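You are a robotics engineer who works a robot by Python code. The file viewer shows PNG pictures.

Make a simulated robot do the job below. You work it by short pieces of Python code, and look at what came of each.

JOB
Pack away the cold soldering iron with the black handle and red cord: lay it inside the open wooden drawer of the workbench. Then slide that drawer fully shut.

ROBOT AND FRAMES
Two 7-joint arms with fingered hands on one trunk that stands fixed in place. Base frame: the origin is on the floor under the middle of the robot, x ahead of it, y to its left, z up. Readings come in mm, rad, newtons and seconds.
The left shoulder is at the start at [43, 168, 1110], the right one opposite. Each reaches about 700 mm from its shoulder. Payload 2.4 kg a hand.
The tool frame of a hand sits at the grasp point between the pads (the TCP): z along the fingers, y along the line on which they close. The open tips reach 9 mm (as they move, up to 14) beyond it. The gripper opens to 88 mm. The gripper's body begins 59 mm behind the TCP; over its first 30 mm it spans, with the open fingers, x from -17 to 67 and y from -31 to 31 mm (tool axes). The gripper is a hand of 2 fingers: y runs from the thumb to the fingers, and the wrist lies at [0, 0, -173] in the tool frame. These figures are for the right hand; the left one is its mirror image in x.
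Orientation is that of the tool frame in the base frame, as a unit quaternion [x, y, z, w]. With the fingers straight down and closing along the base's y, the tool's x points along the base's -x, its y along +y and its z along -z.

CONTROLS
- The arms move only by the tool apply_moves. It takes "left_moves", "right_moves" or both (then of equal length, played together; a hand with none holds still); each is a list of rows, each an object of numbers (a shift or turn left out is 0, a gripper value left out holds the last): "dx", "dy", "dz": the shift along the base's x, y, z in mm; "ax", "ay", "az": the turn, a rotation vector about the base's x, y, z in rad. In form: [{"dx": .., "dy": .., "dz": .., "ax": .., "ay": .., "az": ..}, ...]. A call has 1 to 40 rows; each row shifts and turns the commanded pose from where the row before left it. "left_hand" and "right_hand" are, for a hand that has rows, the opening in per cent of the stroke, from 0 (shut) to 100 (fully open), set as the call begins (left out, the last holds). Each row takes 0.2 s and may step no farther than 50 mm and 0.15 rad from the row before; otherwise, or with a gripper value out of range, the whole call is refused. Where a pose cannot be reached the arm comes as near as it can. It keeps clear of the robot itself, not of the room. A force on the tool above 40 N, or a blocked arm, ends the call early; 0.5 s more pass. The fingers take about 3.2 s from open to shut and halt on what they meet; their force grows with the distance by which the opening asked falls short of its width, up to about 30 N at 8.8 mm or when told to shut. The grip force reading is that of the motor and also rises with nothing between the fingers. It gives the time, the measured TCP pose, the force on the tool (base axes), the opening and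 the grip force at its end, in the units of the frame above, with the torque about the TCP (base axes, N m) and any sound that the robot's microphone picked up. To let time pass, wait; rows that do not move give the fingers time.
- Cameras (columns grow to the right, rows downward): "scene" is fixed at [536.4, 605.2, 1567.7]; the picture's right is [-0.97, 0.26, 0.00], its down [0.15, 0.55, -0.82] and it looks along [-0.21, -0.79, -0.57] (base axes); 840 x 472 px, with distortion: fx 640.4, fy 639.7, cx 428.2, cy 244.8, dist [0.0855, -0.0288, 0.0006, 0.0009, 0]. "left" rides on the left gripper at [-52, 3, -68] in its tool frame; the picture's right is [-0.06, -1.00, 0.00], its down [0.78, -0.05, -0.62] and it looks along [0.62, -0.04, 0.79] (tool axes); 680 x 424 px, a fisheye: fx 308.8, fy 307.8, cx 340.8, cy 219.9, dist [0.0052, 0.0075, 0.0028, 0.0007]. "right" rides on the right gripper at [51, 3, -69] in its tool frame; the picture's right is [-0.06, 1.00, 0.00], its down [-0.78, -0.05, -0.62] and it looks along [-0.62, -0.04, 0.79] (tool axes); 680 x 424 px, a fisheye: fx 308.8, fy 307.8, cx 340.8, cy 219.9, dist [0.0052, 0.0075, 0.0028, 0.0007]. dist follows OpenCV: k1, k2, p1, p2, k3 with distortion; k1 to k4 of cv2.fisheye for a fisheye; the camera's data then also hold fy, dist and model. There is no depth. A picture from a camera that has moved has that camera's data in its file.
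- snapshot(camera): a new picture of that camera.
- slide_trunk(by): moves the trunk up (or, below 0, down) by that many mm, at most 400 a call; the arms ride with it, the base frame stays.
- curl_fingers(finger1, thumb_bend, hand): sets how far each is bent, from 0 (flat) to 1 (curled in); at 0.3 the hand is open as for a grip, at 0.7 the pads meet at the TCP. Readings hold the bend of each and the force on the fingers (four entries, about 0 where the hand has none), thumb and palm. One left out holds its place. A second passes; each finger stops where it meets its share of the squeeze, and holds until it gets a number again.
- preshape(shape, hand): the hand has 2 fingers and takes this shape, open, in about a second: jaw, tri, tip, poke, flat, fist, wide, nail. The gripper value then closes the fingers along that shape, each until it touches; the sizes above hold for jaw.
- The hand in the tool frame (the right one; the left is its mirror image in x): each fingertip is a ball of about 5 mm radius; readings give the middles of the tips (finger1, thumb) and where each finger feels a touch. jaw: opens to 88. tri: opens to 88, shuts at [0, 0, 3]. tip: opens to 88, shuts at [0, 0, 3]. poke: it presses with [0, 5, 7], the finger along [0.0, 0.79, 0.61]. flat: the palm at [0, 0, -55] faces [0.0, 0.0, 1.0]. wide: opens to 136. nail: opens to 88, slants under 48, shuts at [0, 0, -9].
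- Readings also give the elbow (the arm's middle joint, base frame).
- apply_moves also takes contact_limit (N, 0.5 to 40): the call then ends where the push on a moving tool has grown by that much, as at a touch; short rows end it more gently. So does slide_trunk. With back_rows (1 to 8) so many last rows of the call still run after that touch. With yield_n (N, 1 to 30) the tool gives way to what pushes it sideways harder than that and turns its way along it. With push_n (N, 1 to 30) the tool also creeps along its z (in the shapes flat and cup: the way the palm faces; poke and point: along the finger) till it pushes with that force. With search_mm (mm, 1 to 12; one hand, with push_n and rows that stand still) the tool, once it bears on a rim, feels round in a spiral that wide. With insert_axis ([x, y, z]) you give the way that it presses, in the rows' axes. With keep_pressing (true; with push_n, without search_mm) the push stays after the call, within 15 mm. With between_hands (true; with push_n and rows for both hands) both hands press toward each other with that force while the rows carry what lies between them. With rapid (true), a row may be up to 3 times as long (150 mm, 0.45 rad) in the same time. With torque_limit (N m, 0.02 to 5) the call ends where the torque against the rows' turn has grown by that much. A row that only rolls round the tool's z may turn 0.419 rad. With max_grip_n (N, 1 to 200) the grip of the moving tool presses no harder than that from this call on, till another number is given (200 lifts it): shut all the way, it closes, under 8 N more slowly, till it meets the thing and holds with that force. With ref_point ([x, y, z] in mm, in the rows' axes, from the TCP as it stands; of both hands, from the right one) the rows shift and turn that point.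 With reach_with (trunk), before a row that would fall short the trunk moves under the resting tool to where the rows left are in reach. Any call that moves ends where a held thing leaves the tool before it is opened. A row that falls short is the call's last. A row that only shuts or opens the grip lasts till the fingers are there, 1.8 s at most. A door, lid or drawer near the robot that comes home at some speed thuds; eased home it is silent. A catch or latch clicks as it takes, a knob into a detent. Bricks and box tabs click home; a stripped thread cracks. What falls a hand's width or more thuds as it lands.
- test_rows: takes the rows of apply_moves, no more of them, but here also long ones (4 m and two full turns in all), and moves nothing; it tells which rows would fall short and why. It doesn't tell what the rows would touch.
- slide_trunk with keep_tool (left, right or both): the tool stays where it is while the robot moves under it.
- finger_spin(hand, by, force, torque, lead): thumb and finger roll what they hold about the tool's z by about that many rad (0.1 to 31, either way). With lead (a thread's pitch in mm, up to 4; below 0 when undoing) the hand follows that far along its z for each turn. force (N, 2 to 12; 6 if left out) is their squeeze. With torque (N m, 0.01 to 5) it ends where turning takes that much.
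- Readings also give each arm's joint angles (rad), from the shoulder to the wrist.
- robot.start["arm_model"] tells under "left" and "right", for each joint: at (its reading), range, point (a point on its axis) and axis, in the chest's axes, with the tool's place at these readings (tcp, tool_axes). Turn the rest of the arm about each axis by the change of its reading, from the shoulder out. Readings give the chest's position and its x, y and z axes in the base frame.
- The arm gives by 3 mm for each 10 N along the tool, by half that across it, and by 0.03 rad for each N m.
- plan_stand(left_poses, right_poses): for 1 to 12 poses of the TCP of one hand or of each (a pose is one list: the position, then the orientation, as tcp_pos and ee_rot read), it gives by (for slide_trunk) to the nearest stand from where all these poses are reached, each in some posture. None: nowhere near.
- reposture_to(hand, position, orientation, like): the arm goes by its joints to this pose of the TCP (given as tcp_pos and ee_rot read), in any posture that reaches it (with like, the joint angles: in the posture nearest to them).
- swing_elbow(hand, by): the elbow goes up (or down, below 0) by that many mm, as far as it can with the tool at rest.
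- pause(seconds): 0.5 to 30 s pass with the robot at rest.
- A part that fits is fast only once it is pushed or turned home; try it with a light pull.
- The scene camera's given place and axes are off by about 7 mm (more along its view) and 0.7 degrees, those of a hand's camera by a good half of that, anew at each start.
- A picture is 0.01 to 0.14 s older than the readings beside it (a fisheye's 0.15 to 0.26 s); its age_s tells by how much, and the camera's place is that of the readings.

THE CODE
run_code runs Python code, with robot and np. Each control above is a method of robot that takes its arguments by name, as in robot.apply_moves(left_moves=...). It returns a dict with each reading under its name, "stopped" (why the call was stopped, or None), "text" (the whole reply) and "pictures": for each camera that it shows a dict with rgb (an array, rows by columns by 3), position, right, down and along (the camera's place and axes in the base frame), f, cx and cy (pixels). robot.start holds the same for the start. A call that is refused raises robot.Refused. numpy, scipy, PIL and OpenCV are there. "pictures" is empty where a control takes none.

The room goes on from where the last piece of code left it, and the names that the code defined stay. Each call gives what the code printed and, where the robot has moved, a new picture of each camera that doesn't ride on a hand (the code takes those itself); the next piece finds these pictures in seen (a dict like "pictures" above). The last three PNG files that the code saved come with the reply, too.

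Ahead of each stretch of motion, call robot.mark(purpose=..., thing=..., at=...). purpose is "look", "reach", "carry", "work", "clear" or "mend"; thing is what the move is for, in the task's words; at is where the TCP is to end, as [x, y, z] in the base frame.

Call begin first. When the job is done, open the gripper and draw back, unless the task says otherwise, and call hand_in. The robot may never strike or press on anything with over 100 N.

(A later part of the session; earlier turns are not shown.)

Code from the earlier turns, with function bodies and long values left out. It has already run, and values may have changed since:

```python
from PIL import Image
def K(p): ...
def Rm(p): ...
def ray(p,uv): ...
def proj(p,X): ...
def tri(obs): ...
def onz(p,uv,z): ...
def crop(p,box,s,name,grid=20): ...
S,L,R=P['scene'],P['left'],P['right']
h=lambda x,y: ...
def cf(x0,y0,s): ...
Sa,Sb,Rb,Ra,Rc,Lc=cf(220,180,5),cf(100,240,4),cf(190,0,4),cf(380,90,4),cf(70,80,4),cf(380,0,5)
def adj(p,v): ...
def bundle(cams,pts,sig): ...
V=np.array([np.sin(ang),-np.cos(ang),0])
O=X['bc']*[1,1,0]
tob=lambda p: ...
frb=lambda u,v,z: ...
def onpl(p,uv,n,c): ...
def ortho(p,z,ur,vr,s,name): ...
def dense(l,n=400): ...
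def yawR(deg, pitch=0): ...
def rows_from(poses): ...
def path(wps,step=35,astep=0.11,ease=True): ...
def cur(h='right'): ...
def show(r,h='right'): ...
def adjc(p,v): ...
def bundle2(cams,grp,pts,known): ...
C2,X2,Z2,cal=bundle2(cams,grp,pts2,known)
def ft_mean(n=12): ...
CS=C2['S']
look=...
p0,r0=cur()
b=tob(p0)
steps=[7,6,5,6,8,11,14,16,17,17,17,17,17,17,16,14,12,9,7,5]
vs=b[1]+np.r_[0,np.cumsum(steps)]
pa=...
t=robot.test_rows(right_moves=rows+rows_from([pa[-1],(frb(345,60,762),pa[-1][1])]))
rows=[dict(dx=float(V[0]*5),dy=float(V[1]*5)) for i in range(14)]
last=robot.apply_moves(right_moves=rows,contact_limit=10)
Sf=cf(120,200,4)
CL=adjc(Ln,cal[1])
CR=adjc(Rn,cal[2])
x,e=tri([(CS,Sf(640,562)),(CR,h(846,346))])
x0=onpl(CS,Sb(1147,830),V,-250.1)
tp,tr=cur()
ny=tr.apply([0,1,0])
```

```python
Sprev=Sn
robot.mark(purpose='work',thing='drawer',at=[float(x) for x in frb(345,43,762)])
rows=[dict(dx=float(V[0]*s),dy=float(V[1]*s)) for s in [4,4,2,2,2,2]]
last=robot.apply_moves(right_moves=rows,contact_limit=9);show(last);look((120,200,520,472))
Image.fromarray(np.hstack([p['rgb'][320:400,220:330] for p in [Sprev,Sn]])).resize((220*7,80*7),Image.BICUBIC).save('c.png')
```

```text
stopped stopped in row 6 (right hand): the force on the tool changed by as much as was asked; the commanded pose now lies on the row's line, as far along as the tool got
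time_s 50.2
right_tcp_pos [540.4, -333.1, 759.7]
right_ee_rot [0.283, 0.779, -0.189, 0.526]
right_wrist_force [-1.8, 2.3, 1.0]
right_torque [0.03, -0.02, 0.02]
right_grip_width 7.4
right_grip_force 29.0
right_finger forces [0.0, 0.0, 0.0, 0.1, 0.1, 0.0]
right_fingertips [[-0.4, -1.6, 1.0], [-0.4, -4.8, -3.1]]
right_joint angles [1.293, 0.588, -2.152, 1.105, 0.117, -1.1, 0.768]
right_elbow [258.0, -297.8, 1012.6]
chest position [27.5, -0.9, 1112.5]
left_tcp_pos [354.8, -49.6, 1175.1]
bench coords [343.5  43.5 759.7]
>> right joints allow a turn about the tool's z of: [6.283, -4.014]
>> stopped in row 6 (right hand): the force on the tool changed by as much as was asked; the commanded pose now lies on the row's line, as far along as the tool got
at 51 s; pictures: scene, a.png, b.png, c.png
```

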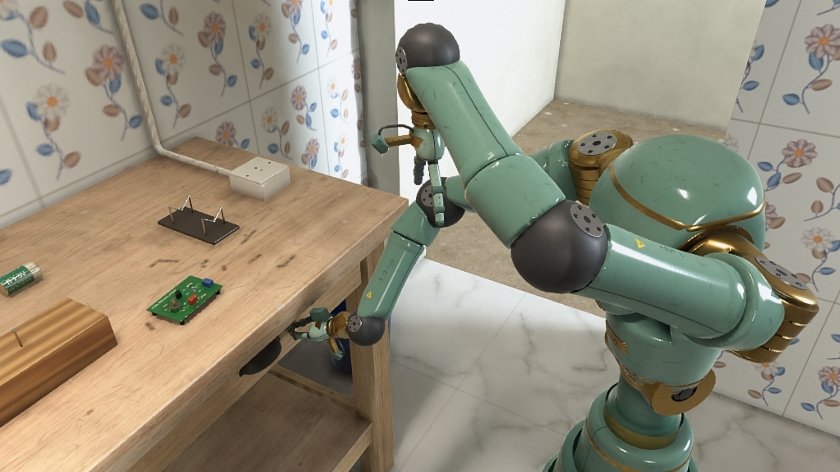

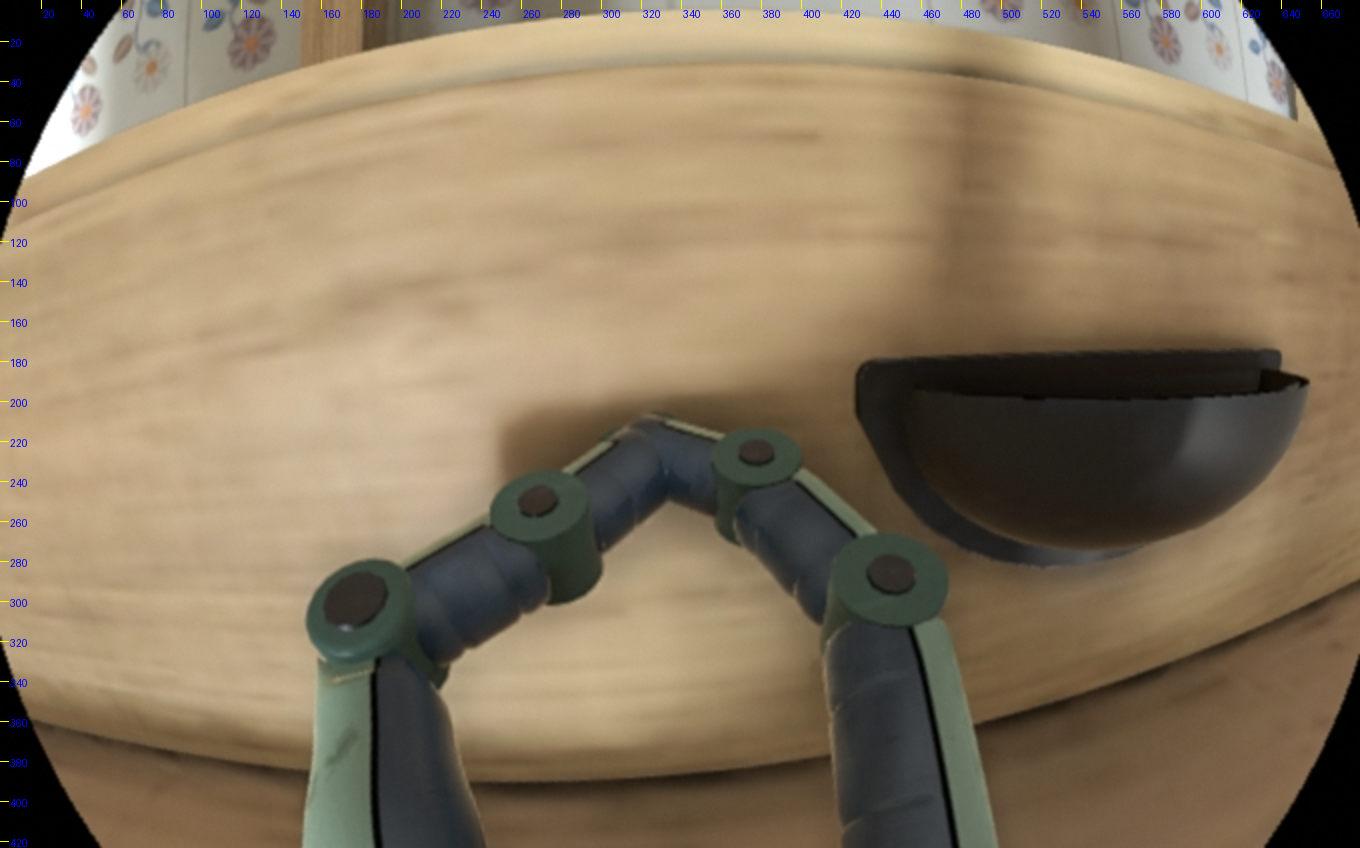

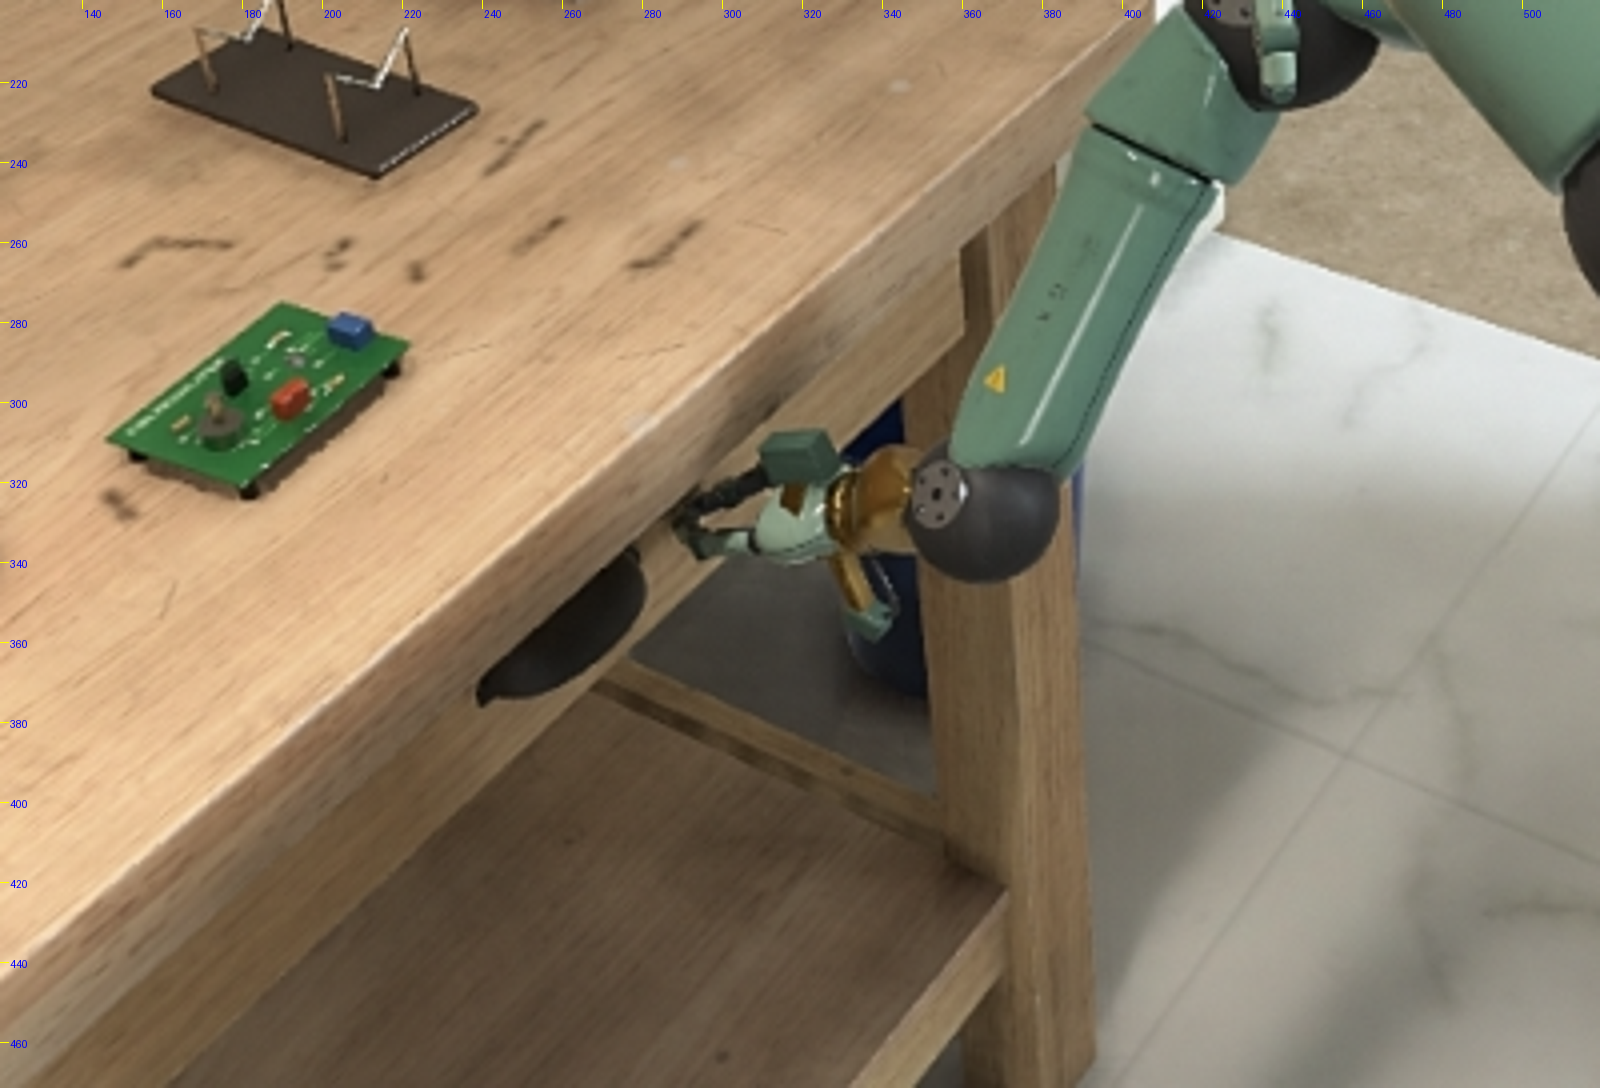

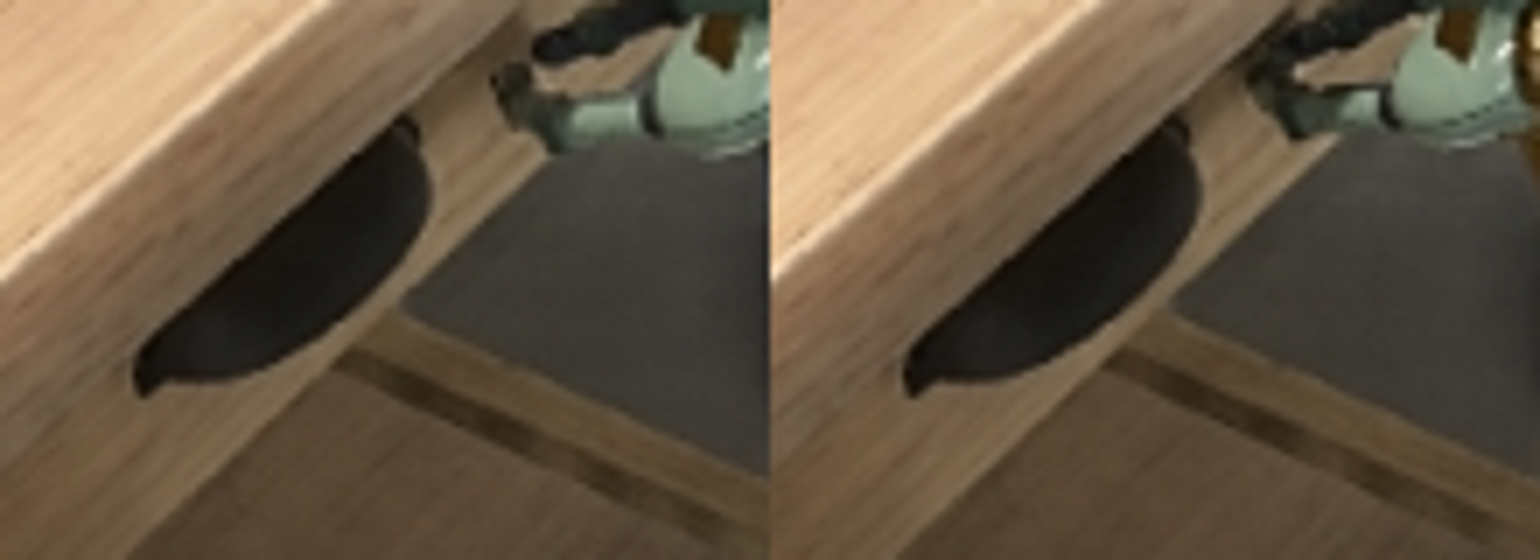

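```python
end=frb(335,-150,810)
robot.mark(purpose='clear',thing='drawer',at=[float(x) for x in end])
pa=path([cur(),(frb(341,-50,764),cur()[1]),(end,yawR(-36,55))],step=30)
last=robot.apply_moves(right_moves=rows_from(pa),right_hand=100);show(last);look((0,130,520,472),3)
Image.fromarray(np.hstack([p['rgb'][130:472,0:420] for p in [S,Sn]])).resize((840*2,342*2),Image.BICUBIC).save('c.png')
```

```text
stopped None
time_s 53.4
right_tcp_pos [395.2, -202.3, 813.1]
right_ee_rot [0.272, 0.845, -0.144, 0.437]
right_wrist_force [0.1, 0.7, -0.4]
right_torque [-0.04, 0.0, 0.02]
right_grip_width 87.1
right_grip_force 0.1
right_finger forces [0.1, 0.0, 0.1, 0.0, 0.1, 0.0]
right_fingertips [[-0.5, 47.4, 4.4], [0.0, -49.2, 2.8]]
right_joint angles [1.417, 0.726, -2.112, 2.077, 0.262, -1.714, 0.742]
right_elbow [254.8, -331.3, 1045.8]
chest position [27.6, -0.9, 1111.9]
left_tcp_pos [354.8, -49.3, 1175.2]
bench coords [ 333.6 -151.6  813.1]
>> right joints allow a turn about the tool's z of: [3.84, -4.014]
at 53 s; pictures: scene, a.png, b.png, c.png
```

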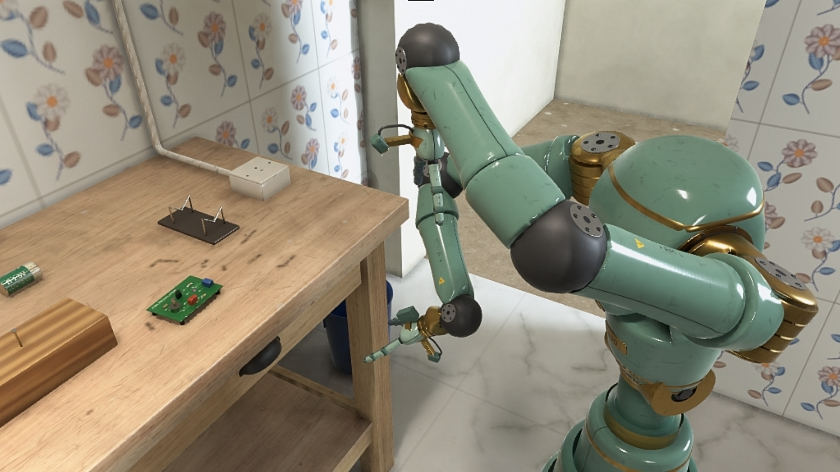

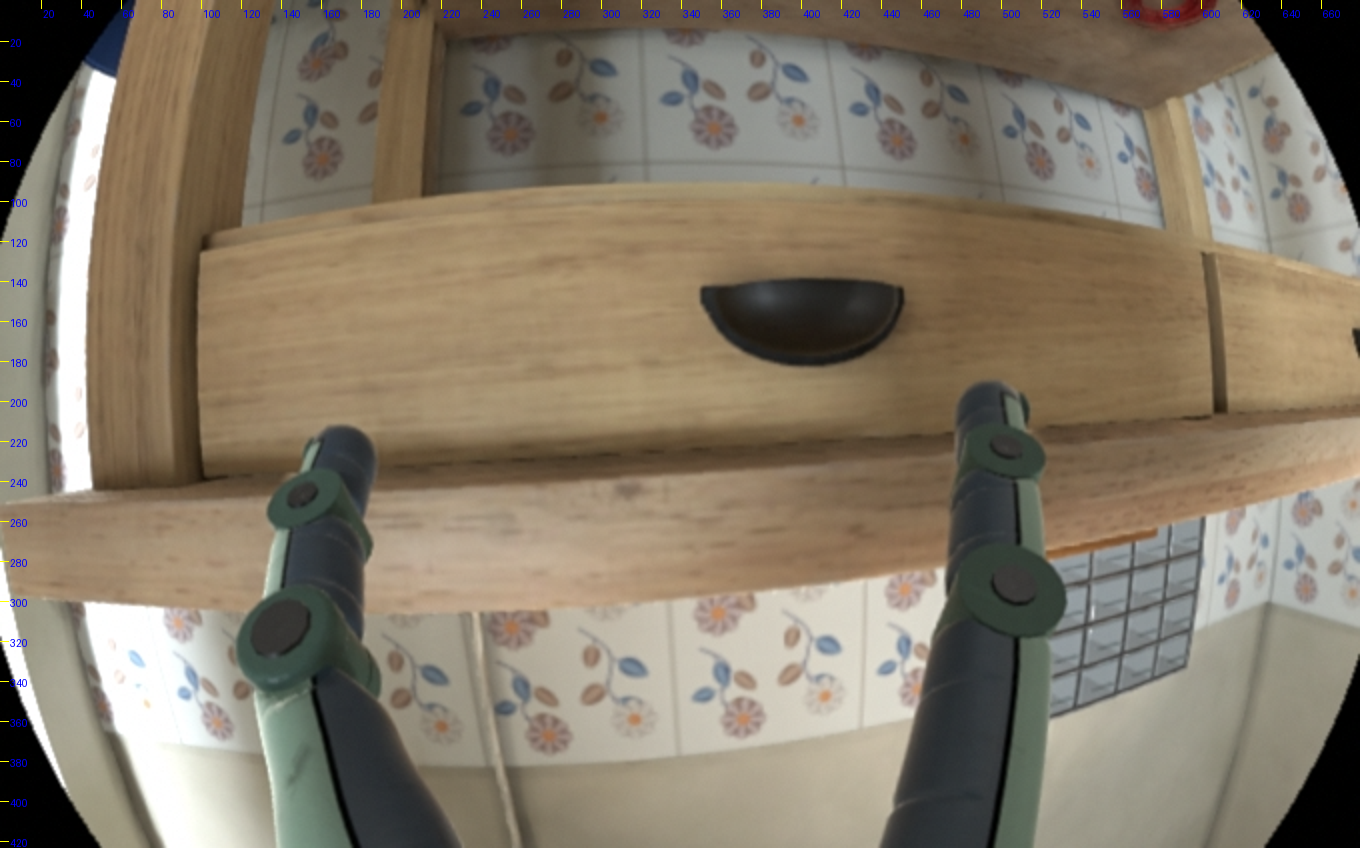

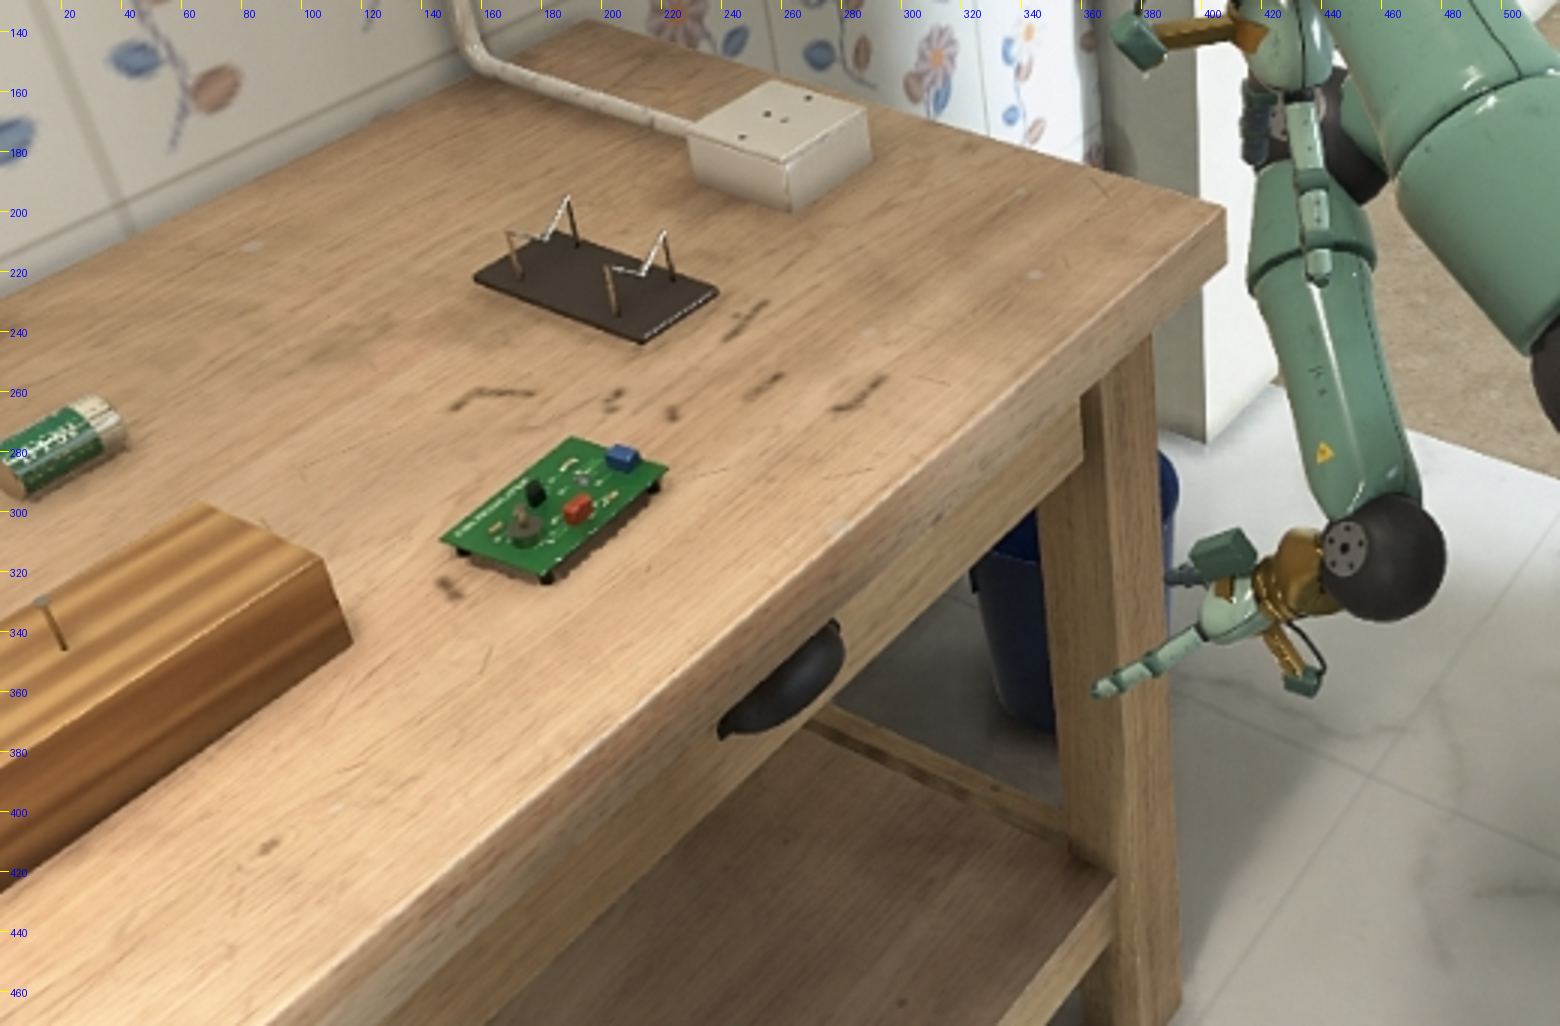

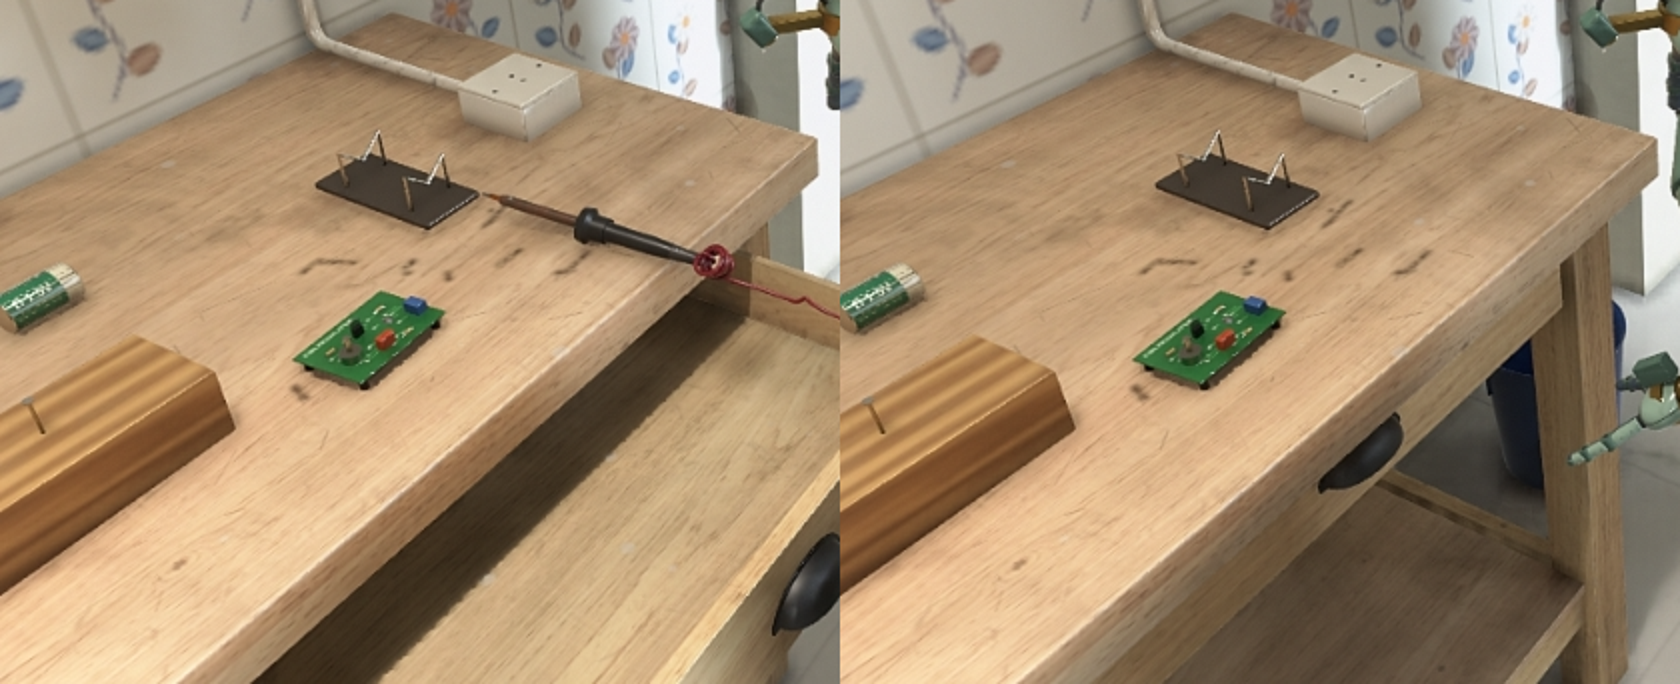

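Request:
hand_in()

```text
Handed in.
```

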